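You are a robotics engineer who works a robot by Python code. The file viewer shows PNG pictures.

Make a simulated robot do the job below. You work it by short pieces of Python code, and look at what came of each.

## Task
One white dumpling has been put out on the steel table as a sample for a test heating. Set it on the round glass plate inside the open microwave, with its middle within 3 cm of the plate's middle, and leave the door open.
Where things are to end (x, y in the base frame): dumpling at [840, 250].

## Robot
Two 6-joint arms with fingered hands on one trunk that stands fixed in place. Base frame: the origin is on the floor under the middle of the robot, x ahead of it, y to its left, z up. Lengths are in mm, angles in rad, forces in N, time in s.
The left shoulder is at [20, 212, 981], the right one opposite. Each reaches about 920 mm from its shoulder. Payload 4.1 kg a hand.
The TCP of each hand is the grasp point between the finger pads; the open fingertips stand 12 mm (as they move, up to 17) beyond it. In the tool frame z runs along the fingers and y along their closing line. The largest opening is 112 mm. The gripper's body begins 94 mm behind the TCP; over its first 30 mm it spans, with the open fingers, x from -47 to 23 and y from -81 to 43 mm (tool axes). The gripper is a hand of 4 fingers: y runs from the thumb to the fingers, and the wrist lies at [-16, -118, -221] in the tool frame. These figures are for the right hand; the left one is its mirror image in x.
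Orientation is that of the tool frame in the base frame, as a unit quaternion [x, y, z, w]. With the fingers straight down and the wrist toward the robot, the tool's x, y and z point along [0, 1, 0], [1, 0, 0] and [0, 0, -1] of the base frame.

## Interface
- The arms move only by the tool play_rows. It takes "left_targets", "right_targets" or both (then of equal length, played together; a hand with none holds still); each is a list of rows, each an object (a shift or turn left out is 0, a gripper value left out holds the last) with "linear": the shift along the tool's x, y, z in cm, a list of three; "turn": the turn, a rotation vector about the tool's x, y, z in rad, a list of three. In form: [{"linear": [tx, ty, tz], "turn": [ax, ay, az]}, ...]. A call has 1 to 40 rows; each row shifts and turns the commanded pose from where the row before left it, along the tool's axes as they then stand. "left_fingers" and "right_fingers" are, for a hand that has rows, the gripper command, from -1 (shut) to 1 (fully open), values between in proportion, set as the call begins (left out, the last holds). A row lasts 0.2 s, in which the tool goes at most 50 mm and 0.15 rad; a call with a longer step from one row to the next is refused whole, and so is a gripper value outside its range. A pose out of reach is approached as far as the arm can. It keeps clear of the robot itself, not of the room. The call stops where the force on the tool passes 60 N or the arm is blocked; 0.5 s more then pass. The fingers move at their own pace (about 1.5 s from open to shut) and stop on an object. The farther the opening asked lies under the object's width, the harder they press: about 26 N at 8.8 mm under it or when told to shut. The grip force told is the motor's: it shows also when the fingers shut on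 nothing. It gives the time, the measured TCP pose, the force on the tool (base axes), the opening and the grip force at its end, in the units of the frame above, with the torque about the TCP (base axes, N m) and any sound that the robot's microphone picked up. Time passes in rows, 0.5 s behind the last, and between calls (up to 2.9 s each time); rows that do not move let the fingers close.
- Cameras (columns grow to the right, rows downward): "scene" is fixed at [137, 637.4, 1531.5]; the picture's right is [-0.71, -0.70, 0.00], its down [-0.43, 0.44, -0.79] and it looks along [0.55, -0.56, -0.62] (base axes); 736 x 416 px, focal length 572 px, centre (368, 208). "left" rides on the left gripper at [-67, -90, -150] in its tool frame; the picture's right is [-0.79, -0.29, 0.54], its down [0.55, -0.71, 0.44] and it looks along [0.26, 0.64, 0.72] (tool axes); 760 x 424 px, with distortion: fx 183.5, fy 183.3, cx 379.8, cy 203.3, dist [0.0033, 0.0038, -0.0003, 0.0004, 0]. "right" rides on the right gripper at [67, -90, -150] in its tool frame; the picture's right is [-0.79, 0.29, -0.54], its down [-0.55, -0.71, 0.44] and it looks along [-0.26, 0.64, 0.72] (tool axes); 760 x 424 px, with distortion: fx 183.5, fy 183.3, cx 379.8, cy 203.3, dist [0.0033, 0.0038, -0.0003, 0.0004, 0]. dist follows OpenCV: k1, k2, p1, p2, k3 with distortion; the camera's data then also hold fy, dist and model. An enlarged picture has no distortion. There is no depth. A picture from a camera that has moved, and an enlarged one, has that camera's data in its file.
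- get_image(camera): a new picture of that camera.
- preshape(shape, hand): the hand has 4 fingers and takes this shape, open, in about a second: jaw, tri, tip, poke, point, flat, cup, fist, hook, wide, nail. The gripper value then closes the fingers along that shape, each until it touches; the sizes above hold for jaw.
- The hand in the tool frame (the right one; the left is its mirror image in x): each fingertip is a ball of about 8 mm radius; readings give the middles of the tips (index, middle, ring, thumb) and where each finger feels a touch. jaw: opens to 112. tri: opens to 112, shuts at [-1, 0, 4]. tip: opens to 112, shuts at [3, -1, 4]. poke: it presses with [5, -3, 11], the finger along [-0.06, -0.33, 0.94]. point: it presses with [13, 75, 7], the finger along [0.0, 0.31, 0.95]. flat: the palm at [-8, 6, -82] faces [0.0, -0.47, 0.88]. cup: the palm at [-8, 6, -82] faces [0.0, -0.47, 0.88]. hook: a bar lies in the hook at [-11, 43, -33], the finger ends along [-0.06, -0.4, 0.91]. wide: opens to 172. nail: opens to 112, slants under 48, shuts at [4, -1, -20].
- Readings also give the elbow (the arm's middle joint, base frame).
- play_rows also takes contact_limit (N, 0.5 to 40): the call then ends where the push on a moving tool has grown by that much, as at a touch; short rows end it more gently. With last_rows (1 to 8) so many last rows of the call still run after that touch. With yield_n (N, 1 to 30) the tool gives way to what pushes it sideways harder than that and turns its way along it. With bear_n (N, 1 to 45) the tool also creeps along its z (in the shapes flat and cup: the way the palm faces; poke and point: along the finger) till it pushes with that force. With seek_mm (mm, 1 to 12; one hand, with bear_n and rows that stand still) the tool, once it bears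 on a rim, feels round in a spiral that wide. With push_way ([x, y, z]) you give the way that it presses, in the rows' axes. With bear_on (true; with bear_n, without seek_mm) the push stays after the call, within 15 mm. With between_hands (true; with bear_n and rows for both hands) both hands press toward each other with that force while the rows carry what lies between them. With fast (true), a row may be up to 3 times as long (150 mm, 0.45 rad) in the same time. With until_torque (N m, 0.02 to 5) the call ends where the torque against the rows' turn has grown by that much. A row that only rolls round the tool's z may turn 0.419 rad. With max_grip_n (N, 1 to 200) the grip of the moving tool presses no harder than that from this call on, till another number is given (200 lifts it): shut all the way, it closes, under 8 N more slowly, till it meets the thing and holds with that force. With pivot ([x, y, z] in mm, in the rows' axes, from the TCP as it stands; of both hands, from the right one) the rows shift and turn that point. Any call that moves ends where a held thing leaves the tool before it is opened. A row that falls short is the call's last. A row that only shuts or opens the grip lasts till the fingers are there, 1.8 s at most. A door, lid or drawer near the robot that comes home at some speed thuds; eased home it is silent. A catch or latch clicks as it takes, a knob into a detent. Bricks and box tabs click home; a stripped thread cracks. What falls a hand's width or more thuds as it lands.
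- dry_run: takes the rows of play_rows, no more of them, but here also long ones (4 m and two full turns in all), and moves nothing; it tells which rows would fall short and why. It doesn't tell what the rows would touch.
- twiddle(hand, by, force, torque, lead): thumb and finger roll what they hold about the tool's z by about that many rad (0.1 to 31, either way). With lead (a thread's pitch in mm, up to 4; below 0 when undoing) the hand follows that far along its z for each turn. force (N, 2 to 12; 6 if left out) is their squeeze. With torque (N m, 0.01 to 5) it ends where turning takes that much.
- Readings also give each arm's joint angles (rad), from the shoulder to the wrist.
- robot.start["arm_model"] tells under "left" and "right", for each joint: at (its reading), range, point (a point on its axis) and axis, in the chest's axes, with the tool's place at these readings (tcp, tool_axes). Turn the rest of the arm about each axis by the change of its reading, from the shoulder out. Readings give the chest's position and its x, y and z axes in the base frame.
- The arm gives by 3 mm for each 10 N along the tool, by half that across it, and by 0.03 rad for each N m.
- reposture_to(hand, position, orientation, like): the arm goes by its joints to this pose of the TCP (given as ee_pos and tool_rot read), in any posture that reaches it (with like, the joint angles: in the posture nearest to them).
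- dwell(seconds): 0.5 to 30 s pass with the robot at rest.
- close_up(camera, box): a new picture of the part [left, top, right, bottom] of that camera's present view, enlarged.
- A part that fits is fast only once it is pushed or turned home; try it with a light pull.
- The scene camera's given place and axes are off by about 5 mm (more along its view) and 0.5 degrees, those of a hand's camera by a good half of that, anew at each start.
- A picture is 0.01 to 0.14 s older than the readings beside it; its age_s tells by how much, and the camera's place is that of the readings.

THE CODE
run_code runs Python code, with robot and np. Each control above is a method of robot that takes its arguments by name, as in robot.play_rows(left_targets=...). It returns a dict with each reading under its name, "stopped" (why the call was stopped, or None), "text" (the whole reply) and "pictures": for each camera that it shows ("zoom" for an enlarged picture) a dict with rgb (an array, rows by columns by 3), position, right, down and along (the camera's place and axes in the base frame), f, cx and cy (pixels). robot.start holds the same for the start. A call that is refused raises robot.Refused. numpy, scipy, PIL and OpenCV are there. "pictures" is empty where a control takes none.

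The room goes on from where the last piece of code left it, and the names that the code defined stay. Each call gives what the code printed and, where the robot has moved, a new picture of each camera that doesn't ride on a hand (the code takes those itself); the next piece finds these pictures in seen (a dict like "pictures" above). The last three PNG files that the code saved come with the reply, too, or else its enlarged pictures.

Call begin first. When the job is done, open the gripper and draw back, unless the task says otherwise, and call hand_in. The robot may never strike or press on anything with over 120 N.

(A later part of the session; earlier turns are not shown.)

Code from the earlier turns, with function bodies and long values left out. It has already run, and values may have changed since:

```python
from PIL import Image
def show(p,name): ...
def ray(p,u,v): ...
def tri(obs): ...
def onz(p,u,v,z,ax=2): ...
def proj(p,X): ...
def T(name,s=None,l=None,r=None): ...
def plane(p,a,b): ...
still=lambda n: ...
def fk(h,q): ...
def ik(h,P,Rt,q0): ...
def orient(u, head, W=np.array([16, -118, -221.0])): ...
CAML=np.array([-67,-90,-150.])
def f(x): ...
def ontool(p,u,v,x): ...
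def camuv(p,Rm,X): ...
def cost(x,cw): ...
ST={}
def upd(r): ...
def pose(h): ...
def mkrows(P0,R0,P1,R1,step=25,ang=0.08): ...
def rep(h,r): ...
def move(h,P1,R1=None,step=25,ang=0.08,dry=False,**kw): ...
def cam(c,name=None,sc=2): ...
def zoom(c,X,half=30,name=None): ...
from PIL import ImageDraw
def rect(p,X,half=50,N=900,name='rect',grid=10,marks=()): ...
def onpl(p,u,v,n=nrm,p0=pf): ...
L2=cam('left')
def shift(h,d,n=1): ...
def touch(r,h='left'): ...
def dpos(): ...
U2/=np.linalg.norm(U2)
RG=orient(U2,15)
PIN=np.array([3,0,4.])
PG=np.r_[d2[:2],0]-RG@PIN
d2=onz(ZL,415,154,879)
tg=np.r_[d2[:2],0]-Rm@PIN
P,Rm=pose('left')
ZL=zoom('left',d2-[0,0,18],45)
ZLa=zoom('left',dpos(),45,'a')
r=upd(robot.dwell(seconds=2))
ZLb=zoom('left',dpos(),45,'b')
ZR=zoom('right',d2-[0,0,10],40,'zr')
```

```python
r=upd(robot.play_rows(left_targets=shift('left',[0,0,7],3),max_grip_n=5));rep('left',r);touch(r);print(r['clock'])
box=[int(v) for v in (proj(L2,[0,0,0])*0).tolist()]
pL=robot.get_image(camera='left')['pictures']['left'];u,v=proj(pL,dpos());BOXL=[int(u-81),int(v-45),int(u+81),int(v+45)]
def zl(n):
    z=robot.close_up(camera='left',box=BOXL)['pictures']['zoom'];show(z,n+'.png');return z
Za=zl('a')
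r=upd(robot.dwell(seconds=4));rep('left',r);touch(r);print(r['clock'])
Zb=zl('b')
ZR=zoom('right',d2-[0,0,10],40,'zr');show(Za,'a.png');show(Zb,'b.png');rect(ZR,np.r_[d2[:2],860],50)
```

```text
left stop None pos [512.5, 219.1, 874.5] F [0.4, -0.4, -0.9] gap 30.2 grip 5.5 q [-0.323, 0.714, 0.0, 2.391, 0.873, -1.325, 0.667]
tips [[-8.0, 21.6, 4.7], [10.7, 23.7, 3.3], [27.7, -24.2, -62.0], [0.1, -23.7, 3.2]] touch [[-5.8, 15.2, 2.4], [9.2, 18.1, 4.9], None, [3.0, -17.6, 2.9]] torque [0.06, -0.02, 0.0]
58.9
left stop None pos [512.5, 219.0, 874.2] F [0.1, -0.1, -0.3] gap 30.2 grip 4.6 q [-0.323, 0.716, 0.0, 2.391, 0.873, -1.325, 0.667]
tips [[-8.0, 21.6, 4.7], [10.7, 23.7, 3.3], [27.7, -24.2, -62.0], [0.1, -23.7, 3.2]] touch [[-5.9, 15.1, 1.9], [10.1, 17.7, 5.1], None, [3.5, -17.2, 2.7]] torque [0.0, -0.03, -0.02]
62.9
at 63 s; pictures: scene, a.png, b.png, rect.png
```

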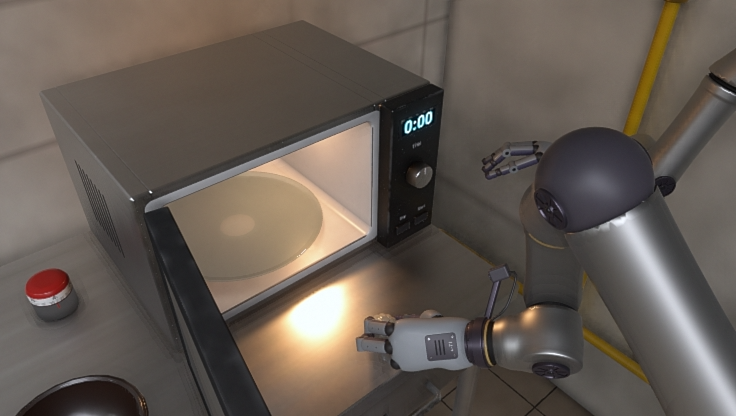

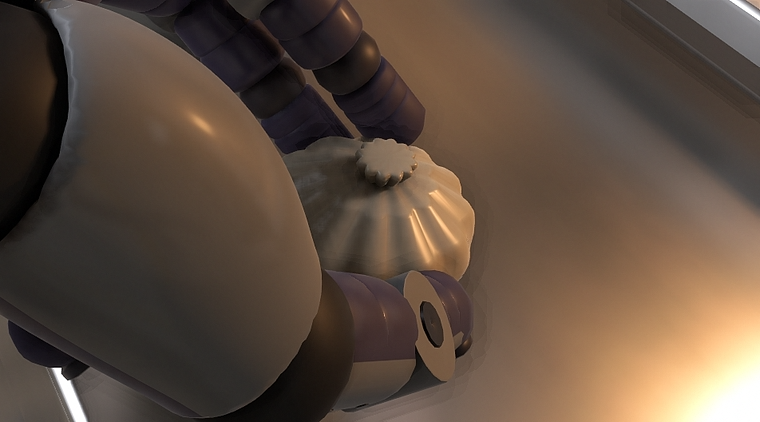

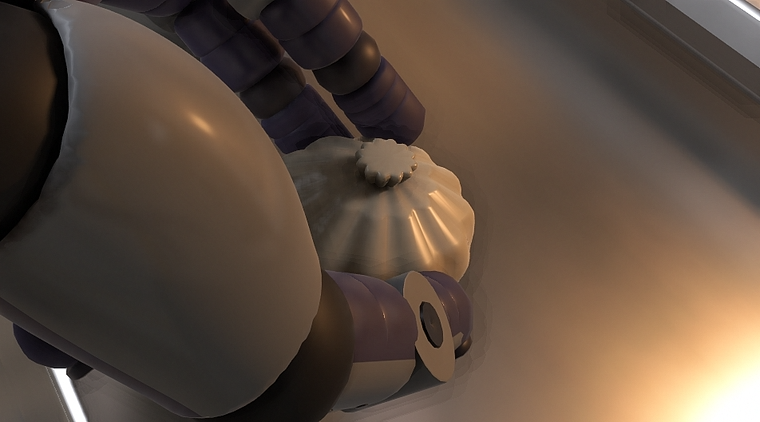

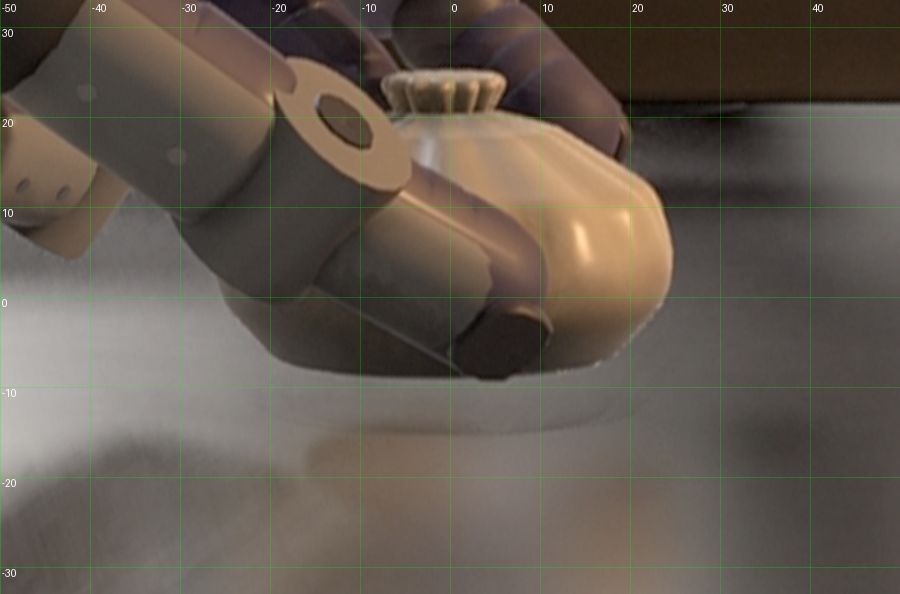

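```python
RP=orient(U2,8)
r=move('left',[525,222,935],RG,step=10);touch(r)
if r['stopped'] is None:
    r=move('left',[640,240,935],RP,step=14);touch(r)
Za=zl('a');L5=cam('left');R5=cam('right')
```

```text
left stop None pos [522.9, 220.7, 935.2] F [-0.5, 0.5, -0.2] gap 29.5 grip 5.3 q [-0.354, 0.513, 0.0, 2.314, 0.981, -1.161, 0.428]
  ang err 0.004
tips [[-8.0, 21.6, 4.7], [10.7, 23.7, 3.3], [27.7, -24.2, -62.0], [0.1, -23.7, 3.2]] touch [[-6.4, 15.1, 3.1], [9.9, 18.1, 4.5], None, [2.9, -18.6, 3.5]] torque [0.01, 0.01, 0.04]
left stop None pos [640.7, 240.4, 933.7] F [0.3, -0.2, -1.2] gap 29.5 grip 4.6 q [-0.161, 0.595, 0.0, 1.941, 0.815, -0.829, 0.225]
  ang err 0.008
tips [[-8.0, 21.6, 4.7], [10.7, 23.7, 3.3], [27.7, -24.2, -62.0], [0.1, -23.7, 3.2]] touch [[-5.8, 15.7, 2.4], [10.0, 17.9, 5.2], None, [3.3, -18.1, 2.6]] torque [0.01, 0.04, -0.02]
at 67 s; pictures: scene, a.png, left.png, right.png
```

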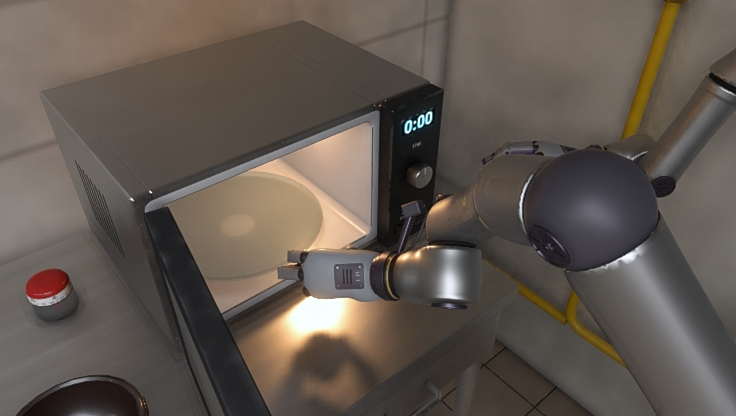

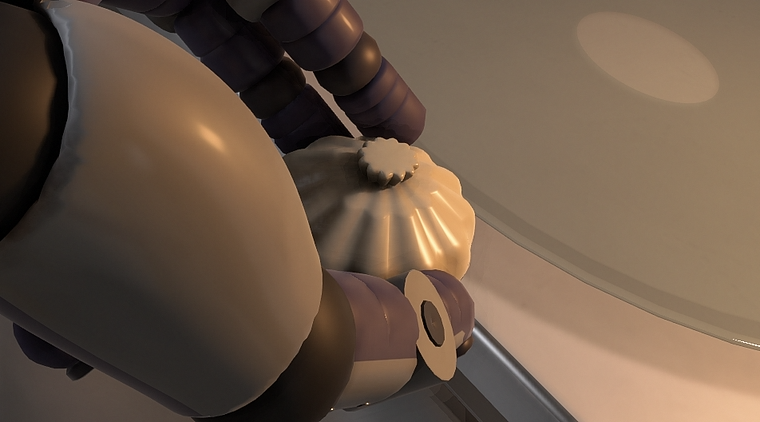

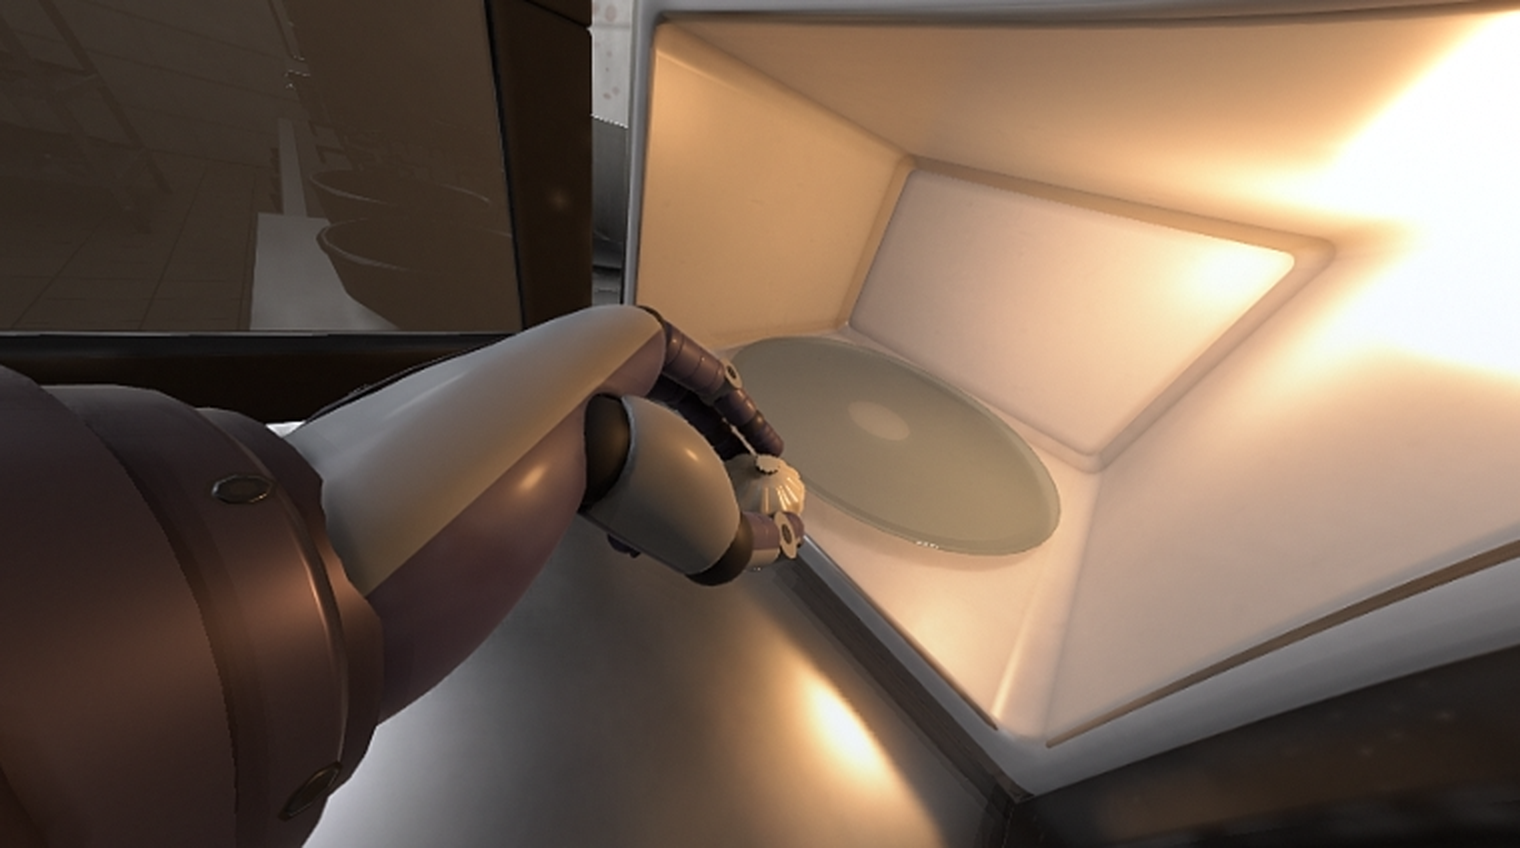

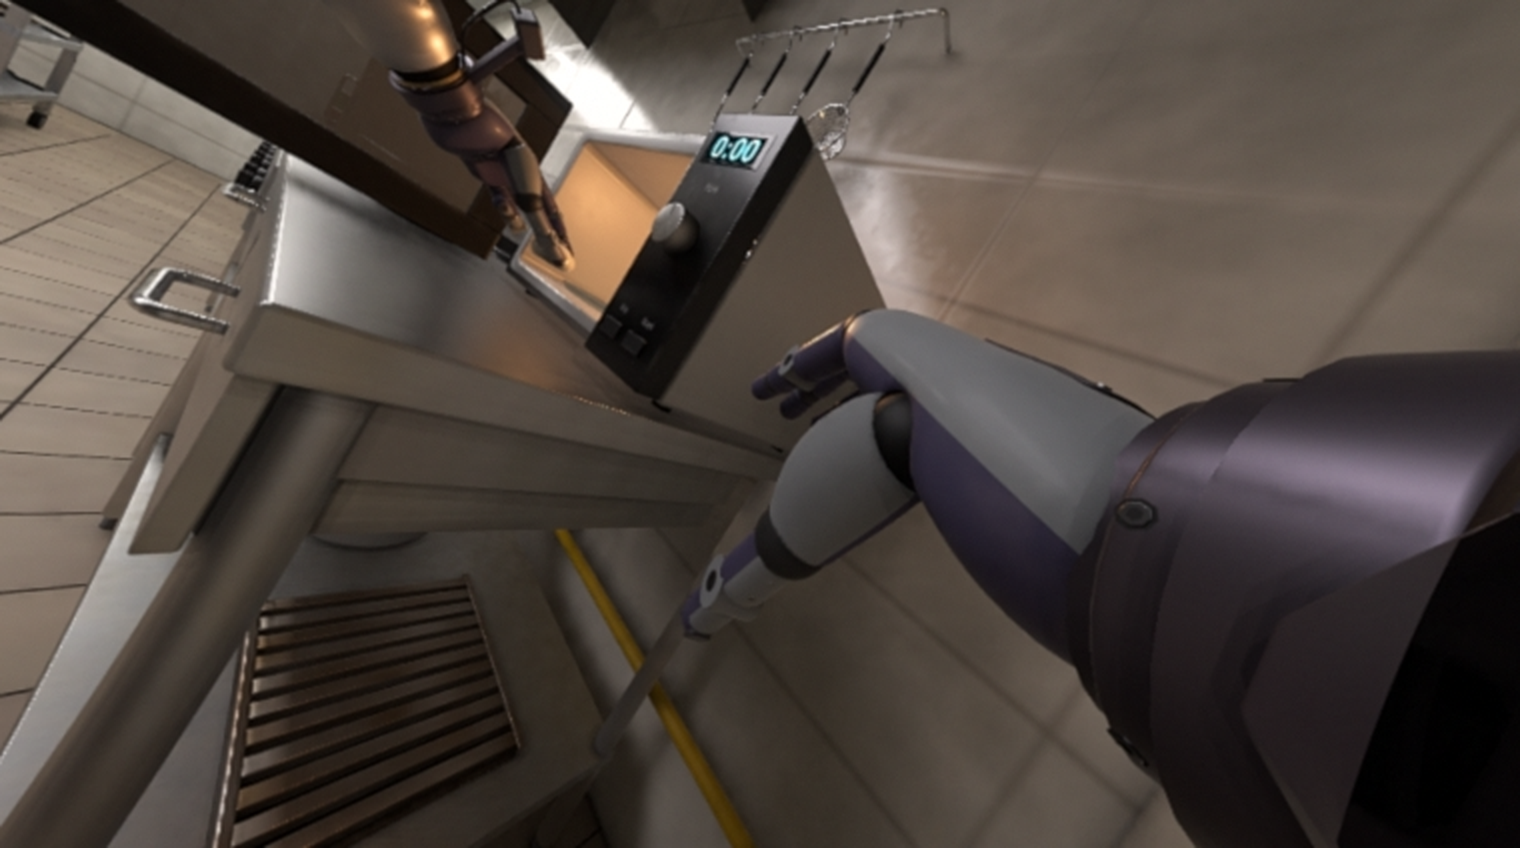

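```python
r=move('left',[745,245,932],RP,step=10,contact_limit=4);touch(r)
P,Rm=pose('left');cm=P+Rm@CAML;wr=P+Rm@[16,-118,-221];print(cm,wr)
pR=robot.get_image(camera='right')['pictures']['right']
ZR=zoom('right',[620,200,1020],85,'zr');rect(ZR,[620,195,1030],170,grid=20,marks=[cm,wr,[667,188,1111],[668,212,1111],P])
Za=zl('a')
```

```text
left stop None pos [744.5, 246.5, 932.4] F [0.6, 0.0, -0.5] gap 30.4 grip 5.1 q [-0.101, 0.777, 0.0, 1.475, 0.986, -0.628, -0.066]
  ang err 0.004
tips [[-9.1, 19.7, 4.8], [10.7, 23.7, 3.3], [27.7, -24.2, -62.0], [0.1, -23.7, 3.2]] touch [[-5.4, 15.6, 1.9], [9.3, 18.0, 5.7], None, [2.4, -18.4, 3.2]] torque [0.01, 0.0, -0.01]
[ 622.07  185.25 1060.26] [ 516.74  215.01 1033.17]
at 72 s; pictures: scene, zr.png, rect.png, a.png
```

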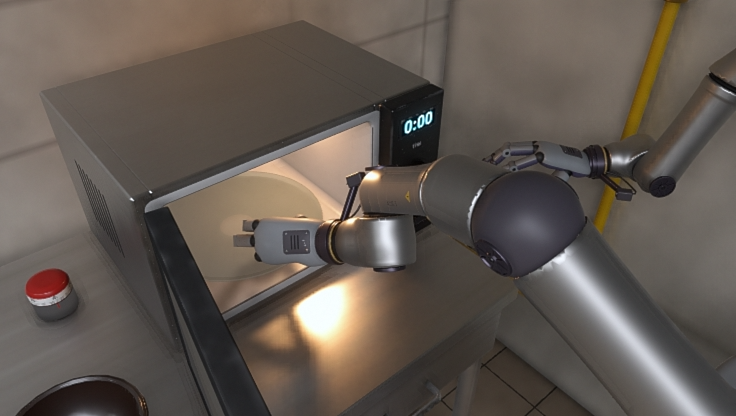

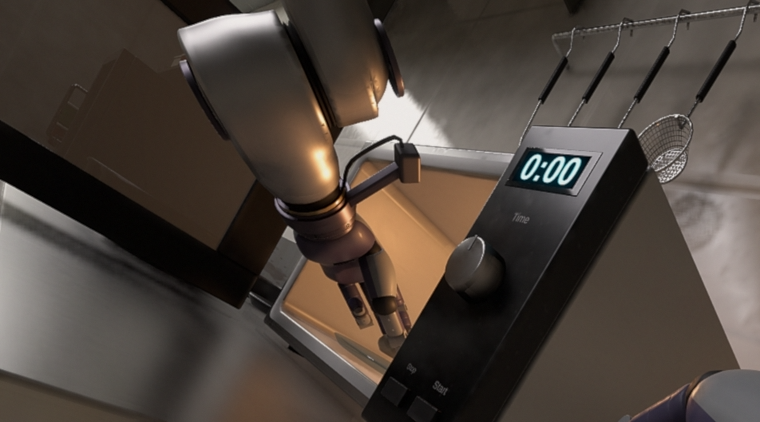

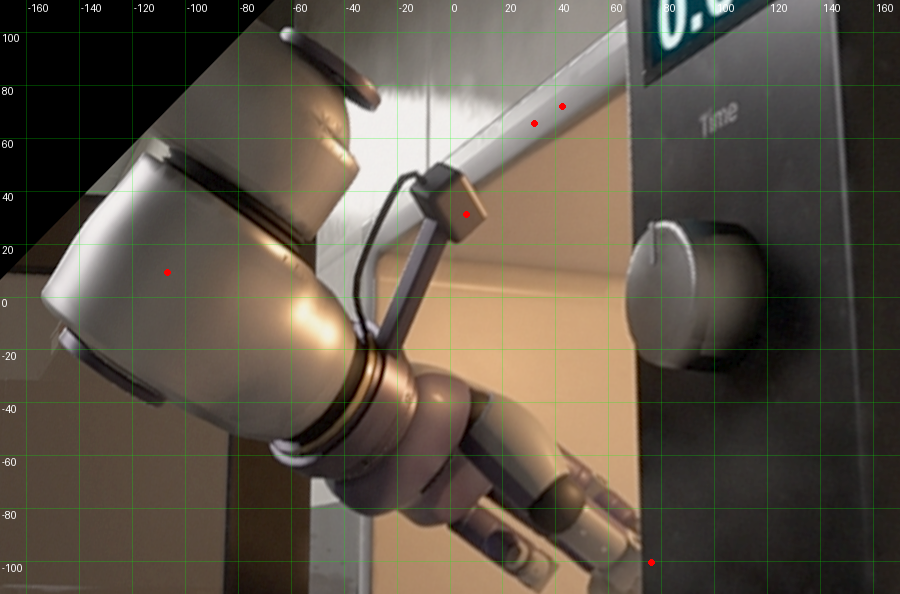

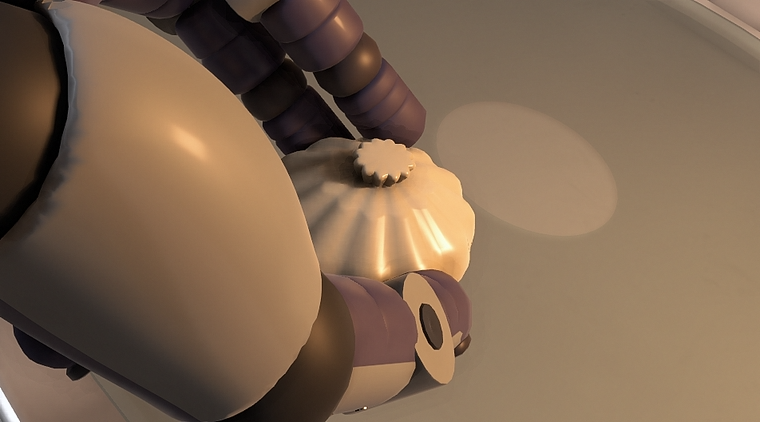

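```python
qn=np.array(ST['left_joint angles']);p,Rm_,pts,axs=fk('left',qn);print(p,pts[5],axs[5],axs[4])
S5=seen['scene']
for t in (-130,-120,-110,-100,-80,-45,0,45,55,65):
    X=pts[5]+axs[5]*t;print(t,X.round(),proj(ZR,X).round(),proj(S5,X).round())
ZS=robot.close_up(camera='scene',box=[300,130,540,290])['pictures']['zoom']
im=Image.fromarray(ZS['rgb']).resize((1472,832),Image.LANCZOS);d=ImageDraw.Draw(im)
for t in range(-120,61,20):
    u,v=2*proj(ZS,pts[5]+axs[5]*t);d.ellipse([u-3,v-3,u+3,v+3],fill='red');d.text((u+5,v),str(t))
for t in range(0,300,40):
    u,v=2*proj(ZS,pts[5]+axs[4]*t);d.ellipse([u-3,v-3,u+3,v+3],fill='yellow')
im.save('s.png')
im=Image.fromarray(ZR['rgb']).resize((1520,844),Image.LANCZOS);d=ImageDraw.Draw(im)
for t in range(-120,61,20):
    u,v=2*proj(ZR,pts[5]+axs[5]*t);d.ellipse([u-3,v-3,u+3,v+3],fill='red');d.text((u+5,v),str(t))
for t in (-40,-20,20,40):
    for s_ in (-80,0):
        u,v=2*proj(ZR,pts[5]+axs[5]*s_+axs[4]*t);d.ellipse([u-3,v-3,u+3,v+3],fill='yellow')
im.save('r.png')
```

```text
[745.38 246.88 934.18] [ 517.    215.27 1034.64] [-0.47  0.34 -0.81] [-0.77  0.29  0.56]
-130 [ 578.  171. 1141.] [432.  38.] [378. 140.]
-120 [ 573.  174. 1132.] [420.  41.] [379. 147.]
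-110 [ 568.  177. 1124.] [407.  44.] [379. 155.]
-100 [ 564.  181. 1116.] [394.  47.] [380. 163.]
-80 [ 554.  188. 1100.] [369.  53.] [382. 178.]
-45 [ 538.  200. 1071.] [322.  64.] [384. 204.]
0 [ 517.  215. 1035.] [260.  79.] [387. 238.]
45 [496. 231. 998.] [193.  95.] [390. 272.]
55 [491. 234. 990.] [178.  99.] [391. 280.]
65 [487. 238. 982.] [163. 102.] [391. 287.]
at 72 s; pictures: s.png, r.png
```

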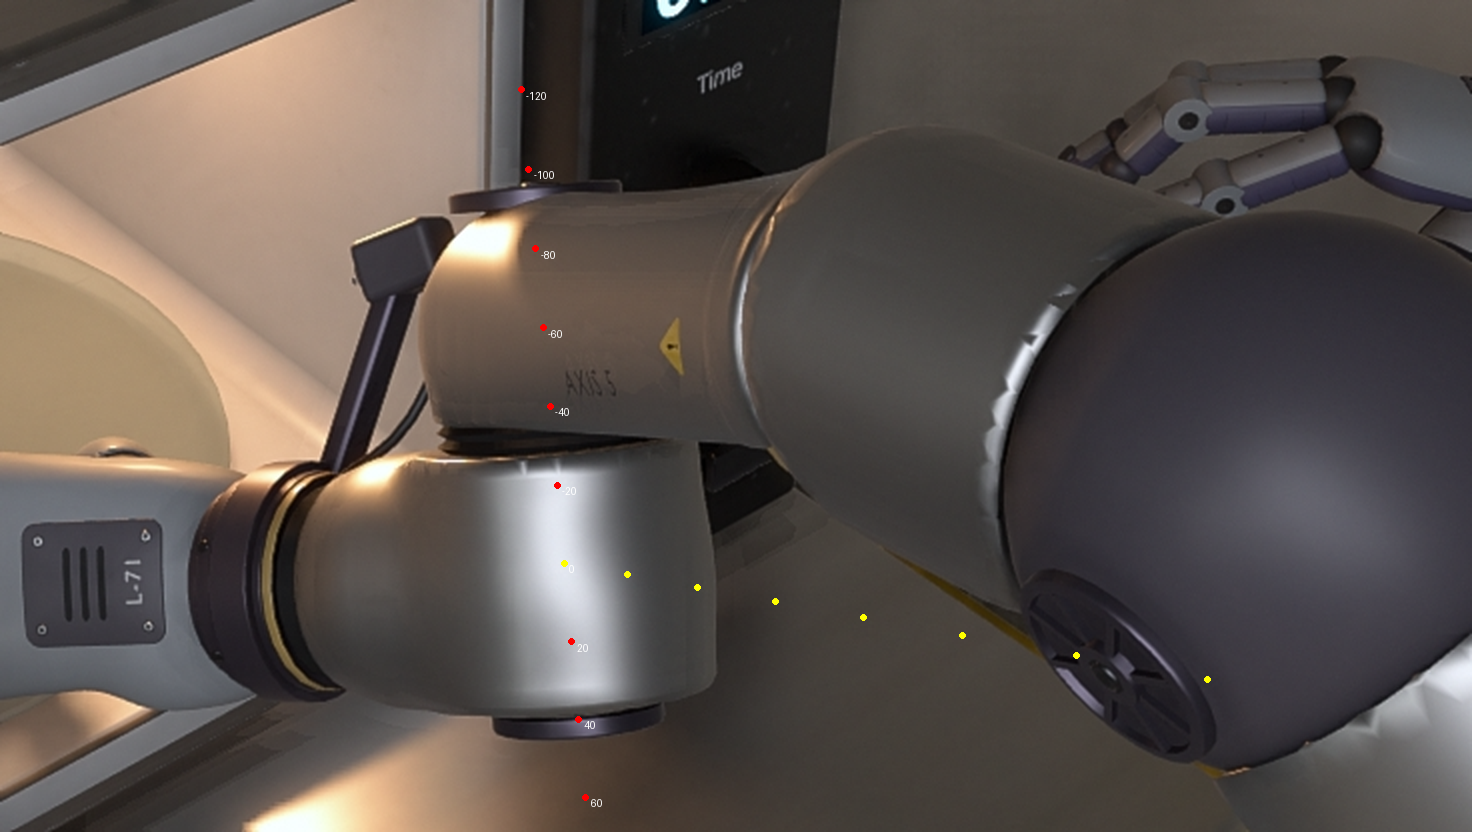

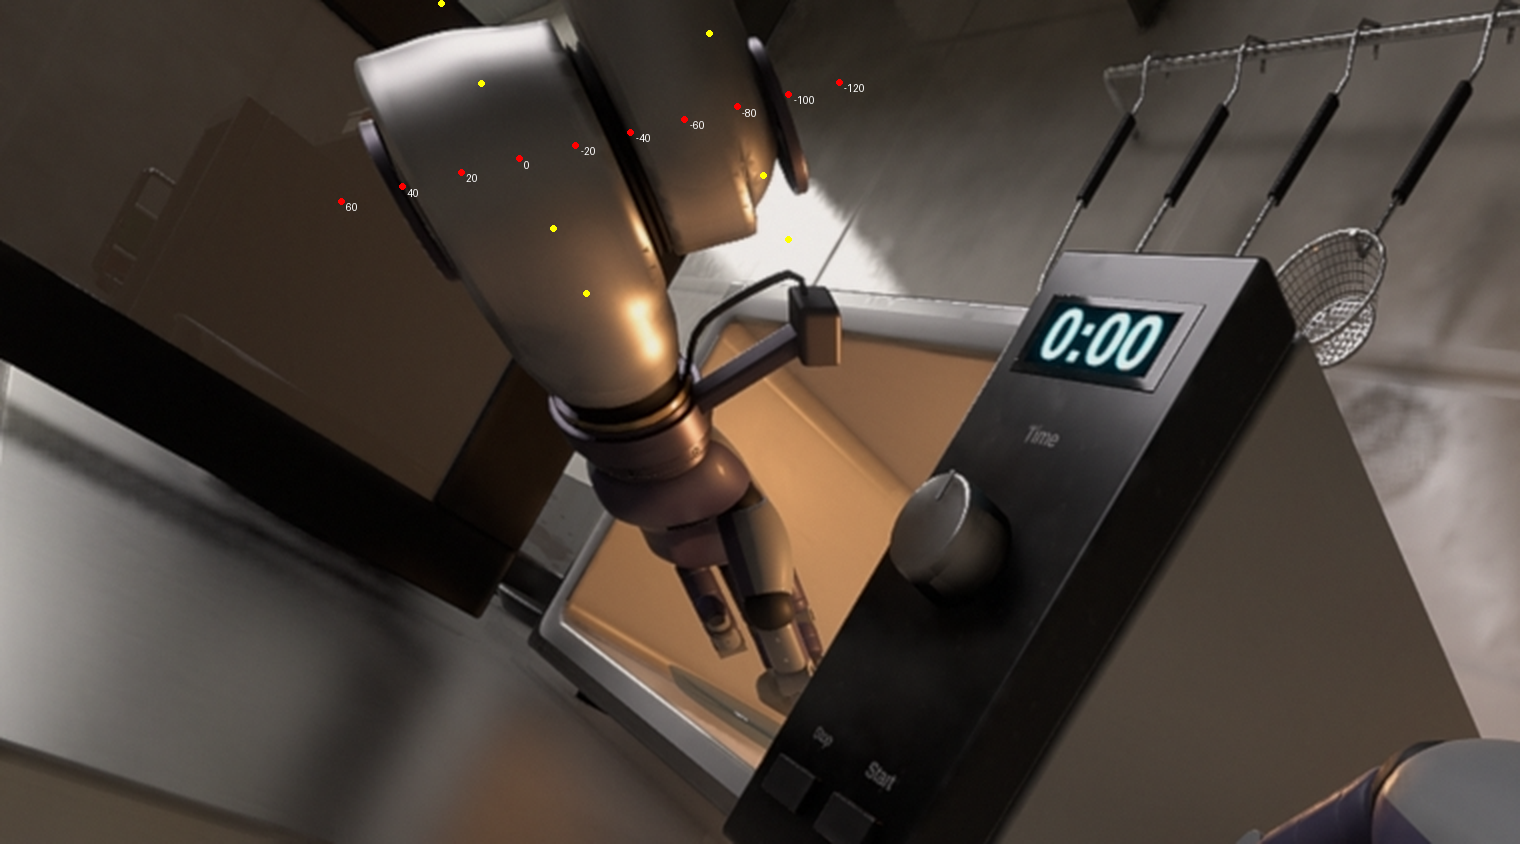

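```python
ex=np.array([0.9965,-0.083,0]);ey=np.array([0.083,0.9965,0]);O=np.array([672,262,0.])
def sdbox(Q,lo,hi):
    d=np.maximum(np.array(lo)-Q,Q-np.array(hi));return np.linalg.norm(np.maximum(d,0),axis=1)+np.minimum(d.max(1),0)
dd=np.array([295-665,547-432,0.]);dl=np.linalg.norm(dd);dd/=dl;dn=np.array([dd[1],-dd[0],0])
def clear(X):
    Q=np.c_[(X-O)@ex,(X-O)@ey,X[:,2]]
    Qd=np.c_[(X-[665,432,0])@dd,(X-[665,432,0])@dn,X[:,2]]
    return dict(top=sdbox(Q,[0,-285,1110],[360,195,1137]).min(),left=sdbox(Q,[0,165,860],[360,195,1137]).min(),
      right=sdbox(Q,[-32,-285,860],[360,-163,1137]).min(),floor=sdbox(Q,[0,-285,850],[360,195,890]).min(),table=sdbox(Q,[-235,-290,800],[400,600,850]).min(),
      door=sdbox(Qd,[0,0,865],[dl,30,1135]).min())
def cyl(c,a,t0,t1,r):
    a=a/np.linalg.norm(a);b=np.cross(a,[.3,.5,.8]);b/=np.linalg.norm(b);e=np.cross(a,b);th=np.linspace(0,2*np.pi,24,endpoint=False)
    ring=r*(np.cos(th)[:,None]*b+np.sin(th)[:,None]*e)
    return np.vstack([c+a*t+ring for t in np.linspace(t0,t1,max(2,int(abs(t1-t0)/12)))])
def body(q):
    p,Rm,pts,axs=fk('left',q);w=pts[5]
    t5=np.linalg.lstsq(np.c_[axs[5],-axs[4]],pts[4]-w,rcond=None)[0][0]
    hand=np.array([[x,y,z] for x in(-26,52) for y in(-50,0,62) for z in(-110,-70,-35)])@Rm.T+p
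    return np.vstack([cyl(w,axs[5],-90,-33,37),cyl(w,axs[5],-99,-90,25),cyl(w,axs[5],-33,45,42),cyl(w+axs[5]*t5,axs[4],60,250,55),cyl(w,-axs[6],0,150,40),hand,cyl(p+Rm@CAML,np.array([0,0,1.]),-18,22,20)]),t5
print(body(qn)[1],clear(body(qn)[0]))
for z in (928,914):
    q=qn.copy()
    for hd in (30,20,8,0,-5,-10,-14,-18,-22,-26,-30,-35):
        Rt=orient(U2,hd)
        # follow the branch: turn at x=700, then extend
        q=qn.copy()
        for h_ in np.linspace(8,hd,6):q,e=ik('left',np.array([700,250,z]),orient(U2,h_),q)
        for x in np.linspace(700,839,7):q,e=ik('left',np.array([x,250,z]),Rt,q)
        print(z,hd,'e%.1f'%e,q,{k:int(v) for k,v in clear(body(q)[0]).items()})
```

```text
-62.5248307959312 {'top': np.float64(34.49447815846741), 'left': np.float64(75.04222662997184), 'right': np.float64(63.29345172064298), 'floor': np.float64(16.224605274988903), 'table': np.float64(56.2246052749889), 'door': np.float64(78.47344566936353)}
928 30 e0.0 [-0.14  1.18  0.    0.63  1.58 -0.9  -0.64] {'top': -12, 'left': 97, 'right': -16, 'floor': 10, 'table': 50, 'door': 128}
928 20 e0.0 [-0.1   1.08  0.    0.81  1.5  -0.7  -0.6 ] {'top': -6, 'left': 83, 'right': 20, 'floor': 10, 'table': 50, 'door': 120}
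928 8 e0.0 [-0.03  1.01  0.    0.91  1.45 -0.45 -0.63] {'top': 2, 'left': 63, 'right': 69, 'floor': 10, 'table': 50, 'door': 122}
928 0 e0.0 [ 0.03  0.99  0.    0.92  1.51 -0.27 -0.77] {'top': 6, 'left': 52, 'right': 90, 'floor': 10, 'table': 50, 'door': 124}
928 -5 e0.0 [ 0.08  0.99  0.    0.9   1.74 -0.14 -1.05] {'top': 11, 'left': 46, 'right': 101, 'floor': 10, 'table': 50, 'door': 89}
928 -10 e2.0 [ 0.19  0.98  0.    1.    2.64  0.06 -2.01] {'top': 32, 'left': 42, 'right': 111, 'floor': 9, 'table': 49, 'door': 51}
928 -14 e6.4 [ 0.04  0.99  0.    0.99  0.36 -0.05  0.3 ] {'top': 22, 'left': 36, 'right': 117, 'floor': 7, 'table': 47, 'door': 68}
928 -18 e0.0 [ 0.04  0.99  0.    1.09 -0.24 -0.1   0.87] {'top': 32, 'left': 35, 'right': 117, 'floor': 10, 'table': 50, 'door': 65}
928 -22 e0.0 [ 0.09  0.99  0.    1.15 -0.76 -0.18  1.33] {'top': 32, 'left': 33, 'right': 134, 'floor': 10, 'table': 50, 'door': 47}
928 -26 e0.0 [ 0.14  1.01  0.    1.14 -1.15 -0.25  1.66] {'top': 32, 'left': 31, 'right': 144, 'floor': 10, 'table': 50, 'door': 25}
928 -30 e0.0 [ 0.2   1.04  0.    1.07 -1.5  -0.33  1.95] {'top': 31, 'left': 16, 'right': 148, 'floor': 10, 'table': 50, 'door': 11}
928 -35 e0.0 [ 0.25  1.11  0.    0.89 -1.86 -0.47  2.27] {'top': 32, 'left': 1, 'right': 153, 'floor': 10, 'table': 50, 'door': 3}
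914 30 e0.0 [-0.14  1.19  0.    0.64  1.56 -0.9  -0.61] {'top': -3, 'left': 97, 'right': -14, 'floor': -3, 'table': 36, 'door': 128}
914 20 e0.0 [-0.09  1.1   0.    0.82  1.47 -0.7  -0.56] {'top': 3, 'left': 83, 'right': 21, 'floor': -3, 'table': 36, 'door': 120}
914 8 e0.0 [-0.03  1.03  0.    0.92  1.39 -0.45 -0.57] {'top': 9, 'left': 63, 'right': 72, 'floor': -3, 'table': 36, 'door': 122}
914 0 e0.0 [ 0.02  1.01  0.    0.92  1.41 -0.27 -0.66] {'top': 12, 'left': 52, 'right': 90, 'floor': -3, 'table': 36, 'door': 128}
914 -5 e0.0 [ 0.07  1.01  0.    0.9   1.57 -0.14 -0.88] {'top': 16, 'left': 46, 'right': 101, 'floor': -3, 'table': 36, 'door': 98}
914 -10 e1.1 [ 0.19  1.01  0.    0.98  2.54  0.06 -1.92] {'top': 46, 'left': 42, 'right': 112, 'floor': -4, 'table': 35, 'door': 50}
914 -14 e4.2 [ 0.04  1.01  0.    0.98  0.42 -0.05  0.23] {'top': 29, 'left': 37, 'right': 116, 'floor': -5, 'table': 34, 'door': 71}
914 -18 e0.0 [ 0.05  1.01  0.    1.09 -0.25 -0.13  0.87] {'top': 46, 'left': 35, 'right': 117, 'floor': -3, 'table': 36, 'door': 65}
914 -22 e0.0 [ 0.1   1.01  0.    1.15 -0.72 -0.2   1.28] {'top': 46, 'left': 33, 'right': 133, 'floor': -3, 'table': 36, 'door': 49}
914 -26 e0.0 [ 0.15  1.03  0.    1.14 -1.09 -0.26  1.6 ] {'top': 45, 'left': 32, 'right': 144, 'floor': -3, 'table': 36, 'door': 26}
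914 -30 e0.0 [ 0.2   1.06  0.    1.07 -1.43 -0.34  1.88] {'top': 43, 'left': 15, 'right': 148, 'floor': -3, 'table': 36, 'door': 10}
914 -35 e0.0 [ 0.25  1.13  0.    0.91 -1.8  -0.46  2.2 ] {'top': 46, 'left': 2, 'right': 153, 'floor': -3, 'table': 36, 'door': 0}
at 72 s; pictures: none, as the robot has not moved
```

```python
RF=orient(U2,-21)
P,Rm=pose('left');q=qn.copy()
way=[(P,h) for h in np.linspace(8,-21,7)]+[(np.array([x,250,928]),-21) for x in np.linspace(760,839,5)]+[(np.array([839,250,913]),-21)]
for X,h in way:
    q,e=ik('left',X,orient(U2,h),q);print(X.round(),round(h),'e%.1f'%e,q,{k:int(v) for k,v in clear(body(q)[0]).items()})
P1=np.array([750,250,930.]);P2=np.array([839,250,928.])
rows=mkrows(P,Rm,P1,RF,10,0.05)+mkrows(P1,RF,P2,RF,10)+mkrows(P2,RF,P2-[0,0,15],RF,10)
print(robot.dry_run(left_targets=rows)['text'])
```

```text
[744. 246. 932.] 8 e0.0 [-0.1   0.78  0.    1.48  0.98 -0.63 -0.06] {'top': 36, 'left': 75, 'right': 63, 'floor': 14, 'table': 54, 'door': 78}
[744. 246. 932.] 3 e0.0 [-0.08  0.76  0.    1.5   0.87 -0.55  0.  ] {'top': 39, 'left': 67, 'right': 74, 'floor': 14, 'table': 54, 'door': 73}
[744. 246. 932.] -2 e0.0 [-0.05  0.75  0.    1.52  0.73 -0.48  0.08] {'top': 43, 'left': 61, 'right': 85, 'floor': 14, 'table': 54, 'door': 70}
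[744. 246. 932.] -6 e0.0 [-0.03  0.74  0.    1.54  0.56 -0.42  0.2 ] {'top': 46, 'left': 56, 'right': 96, 'floor': 14, 'table': 54, 'door': 69}
[744. 246. 932.] -11 e0.0 [-0.    0.74  0.    1.56  0.34 -0.37  0.37] {'top': 48, 'left': 51, 'right': 108, 'floor': 14, 'table': 54, 'door': 72}
[744. 246. 932.] -16 e0.0 [ 0.02  0.74  0.    1.59  0.06 -0.36  0.59] {'top': 50, 'left': 47, 'right': 119, 'floor': 14, 'table': 54, 'door': 76}
[744. 246. 932.] -21 e0.0 [ 0.06  0.74  0.    1.61 -0.24 -0.36  0.82] {'top': 51, 'left': 45, 'right': 128, 'floor': 14, 'table': 54, 'door': 83}
[760. 250. 928.] -21 e0.0 [ 0.07  0.78  0.    1.54 -0.29 -0.34  0.86] {'top': 42, 'left': 40, 'right': 133, 'floor': 10, 'table': 50, 'door': 77}
[780. 250. 928.] -21 e0.0 [ 0.07  0.83  0.    1.45 -0.33 -0.29  0.91] {'top': 33, 'left': 38, 'right': 134, 'floor': 10, 'table': 50, 'door': 72}
[800. 250. 928.] -21 e0.0 [ 0.07  0.88  0.    1.35 -0.39 -0.24  0.97] {'top': 32, 'left': 37, 'right': 133, 'floor': 10, 'table': 50, 'door': 68}
[819. 250. 928.] -21 e0.0 [ 0.07  0.93  0.    1.25 -0.49 -0.2   1.07] {'top': 32, 'left': 35, 'right': 129, 'floor': 10, 'table': 50, 'door': 63}
[839. 250. 928.] -21 e0.0 [ 0.08  0.99  0.    1.14 -0.65 -0.17  1.23] {'top': 32, 'left': 33, 'right': 129, 'floor': 10, 'table': 50, 'door': 54}
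[839 250 913] -21 e0.0 [ 0.08  1.01  0.    1.14 -0.61 -0.18  1.19] {'top': 47, 'left': 33, 'right': 128, 'floor': -4, 'table': 35, 'door': 55}
every row is in reach
left fingertips at the last pose, as now bent (base frame): [[860.0, 254.0, 921.0], [859.0, 267.0, 907.0], [781.0, 291.0, 925.0], [821.0, 235.0, 908.0]]
at 72 s; pictures: scene
```

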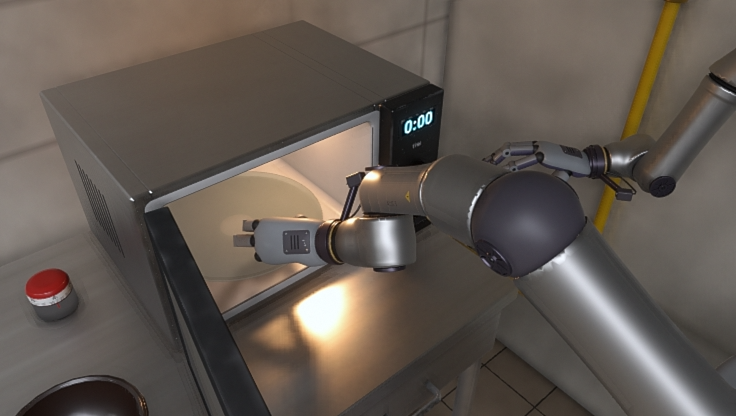

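```python
def chk():
    q=np.array(ST['left_joint angles']);print({k:int(v) for k,v in clear(body(q)[0]).items()})
r=move('left',[750,250,931],RF,step=10,ang=0.04);touch(r);chk()
if r['stopped'] is None:
    r=move('left',[800,250,929],RF,step=10,contact_limit=4);touch(r);chk()
P,Rm=pose('left');cm=P+Rm@CAML
ZR=zoom('right',[640,250,1020],85,'zr');rect(ZR,[650,260,1030],170,grid=20,marks=[cm,[672,cm[1],1111],P])
Za=zl('a')
```

```text
left stop None pos [750.7, 248.4, 931.7] F [0.6, -0.4, -0.1] gap 30.4 grip 5.2 q [0.066, 0.754, 0.0, 1.581, -0.258, -0.346, 0.838]
  ang err 0.004
tips [[-9.1, 19.7, 4.8], [10.8, 22.8, 4.3], [27.7, -24.2, -62.0], [0.1, -23.7, 3.2]] touch [[-5.7, 14.9, 1.9], [11.1, 17.7, 5.7], None, [3.2, -17.4, 2.8]] torque [0.01, 0.0, -0.02]
{'top': 45, 'left': 41, 'right': 133, 'floor': 15, 'table': 55, 'door': 79}
left stop None pos [798.8, 252.8, 928.6] F [0.4, 0.2, -0.9] gap 30.7 grip 4.6 q [0.072, 0.88, 0.0, 1.342, -0.394, -0.239, 0.977]
  ang err 0.004
tips [[-9.1, 19.7, 4.8], [10.8, 22.8, 4.3], [27.7, -24.2, -62.0], [0.1, -23.7, 3.2]] touch [[-5.7, 14.3, 1.7], [9.8, 17.3, 5.2], None, [1.6, -17.0, 2.7]] torque [0.01, 0.04, 0.0]
{'top': 31, 'left': 34, 'right': 135, 'floor': 10, 'table': 50, 'door': 65}
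at 77 s; pictures: scene, zr.png, rect.png, a.png
```

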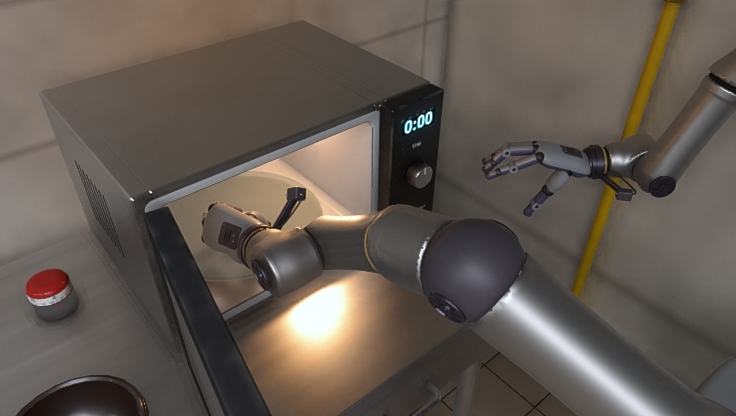

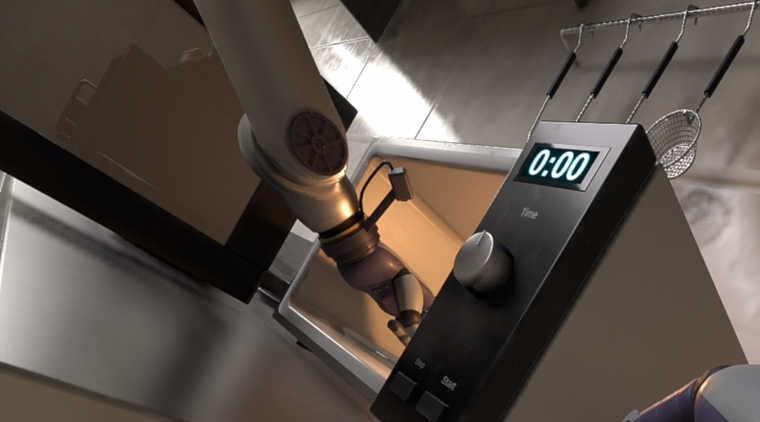

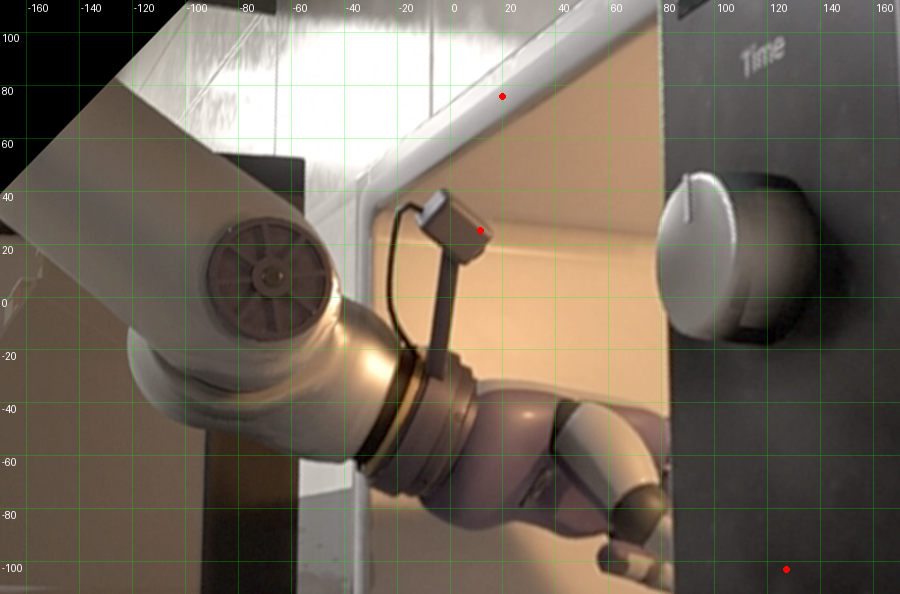

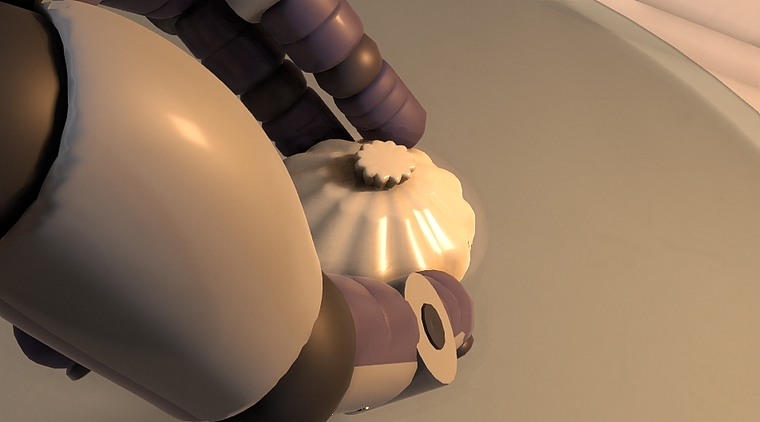

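```python
r=move('left',[838.5,250,927],RF,step=6,contact_limit=4);touch(r);chk()
if r['stopped'] is None:
    P,Rm=pose('left')
    r=move('left',[839,250,905],RF,step=1.2,contact_limit=1.5);touch(r);chk()
print(dpos())
Za=zl('a');L6=cam('left')
```

```text
left stop None pos [837.6, 249.6, 927.7] F [0.4, 0.3, -1.0] gap 29.4 grip 5.0 q [0.075, 0.995, 0.0, 1.134, -0.635, -0.159, 1.22]
  ang err 0.004
tips [[-9.1, 19.7, 4.8], [10.8, 22.8, 4.3], [27.7, -24.2, -62.0], [0.1, -23.7, 3.2]] touch [[-5.7, 14.6, 2.1], [10.0, 16.8, 5.3], None, [2.1, -18.1, 2.7]] torque [-0.01, 0.0, 0.01]
{'top': 31, 'left': 33, 'right': 128, 'floor': 10, 'table': 50, 'door': 55}
left stop stopped in row 10 (left hand): the force on the tool changed by as much as was asked; the commanded pose now lies on the row's line, as far along as the tool got pos [839.5, 248.3, 918.7] F [1.0, -0.7, 0.1] gap 28.0 grip 5.3 q [0.077, 1.009, 0.0, 1.127, -0.616, -0.168, 1.201]
  ang err 0.005
tips [[-9.1, 19.7, 4.8], [10.8, 22.8, 4.3], [27.7, -24.2, -62.0], [-0.8, -23.8, 4.4]] touch [[-5.6, 14.6, 2.3], [9.9, 16.5, 5.4], None, [2.9, -17.6, 3.9]] torque [0.02, 0.05, -0.05]
{'top': 38, 'left': 34, 'right': 127, 'floor': 3, 'table': 43, 'door': 56}
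[840.9  247.58 913.95]
at 82 s; pictures: scene, a.png, left.png
```

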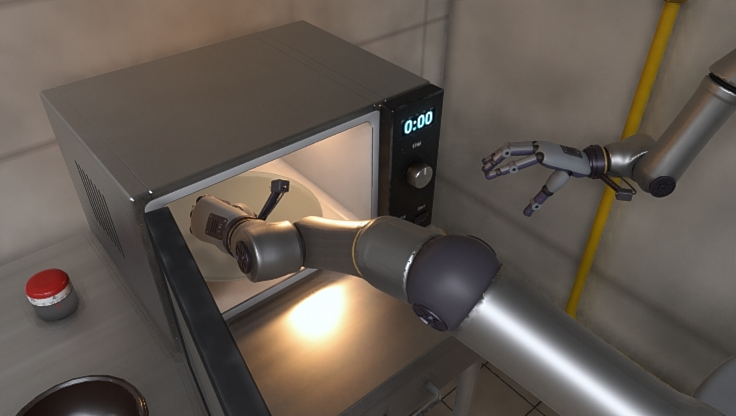

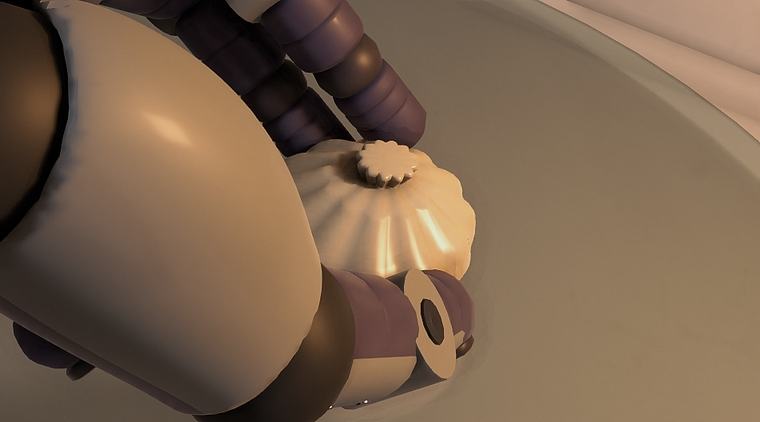

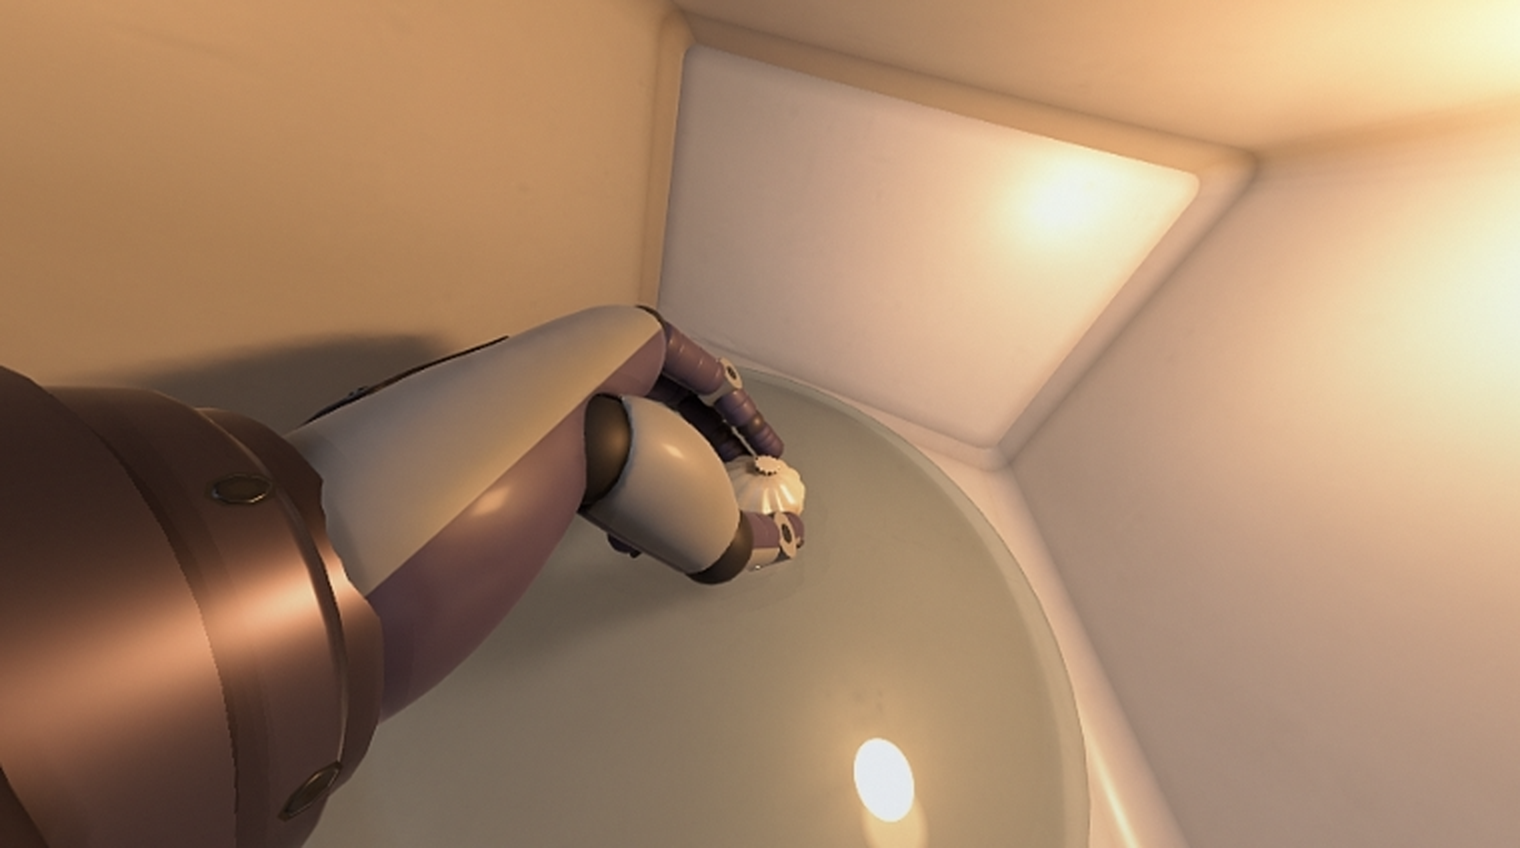

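```python
r=upd(robot.play_rows(left_targets=shift('left',[0,0,-4],6),contact_limit=2));rep('left',r);touch(r)
r=upd(robot.dwell(seconds=0.6));rep('left',r);touch(r)
Za=zl('a')
```

```text
left stop stopped in row 5 (left hand): the force on the tool changed by as much as was asked; the commanded pose now lies on the row's line, as far along as the tool got pos [839.3, 248.3, 918.4] F [1.3, 1.7, 1.5] gap 27.8 grip 5.1 q [0.077, 1.009, 0.0, 1.129, -0.614, -0.168, 1.197]
tips [[-9.1, 19.7, 4.8], [10.8, 22.8, 4.3], [27.7, -24.2, -62.0], [-0.8, -23.8, 4.4]] touch [[-5.4, 14.3, 2.1], [9.8, 16.1, 4.7], None, [2.3, -18.4, 3.7]] torque [-0.04, 0.0, -0.02]
left stop None pos [839.2, 248.0, 918.6] F [0.5, 0.3, 1.9] gap 27.8 grip 5.0 q [0.084, 1.011, 0.0, 1.136, -0.656, -0.183, 1.236]
tips [[-9.1, 19.7, 4.8], [10.8, 22.8, 4.3], [27.7, -24.2, -62.0], [-0.8, -23.8, 4.4]] touch [[-6.0, 14.3, 1.4], [10.4, 17.4, 5.8], None, [3.2, -17.7, 3.7]] torque [-0.03, -0.01, -0.01]
at 84 s; pictures: scene, a.png
```

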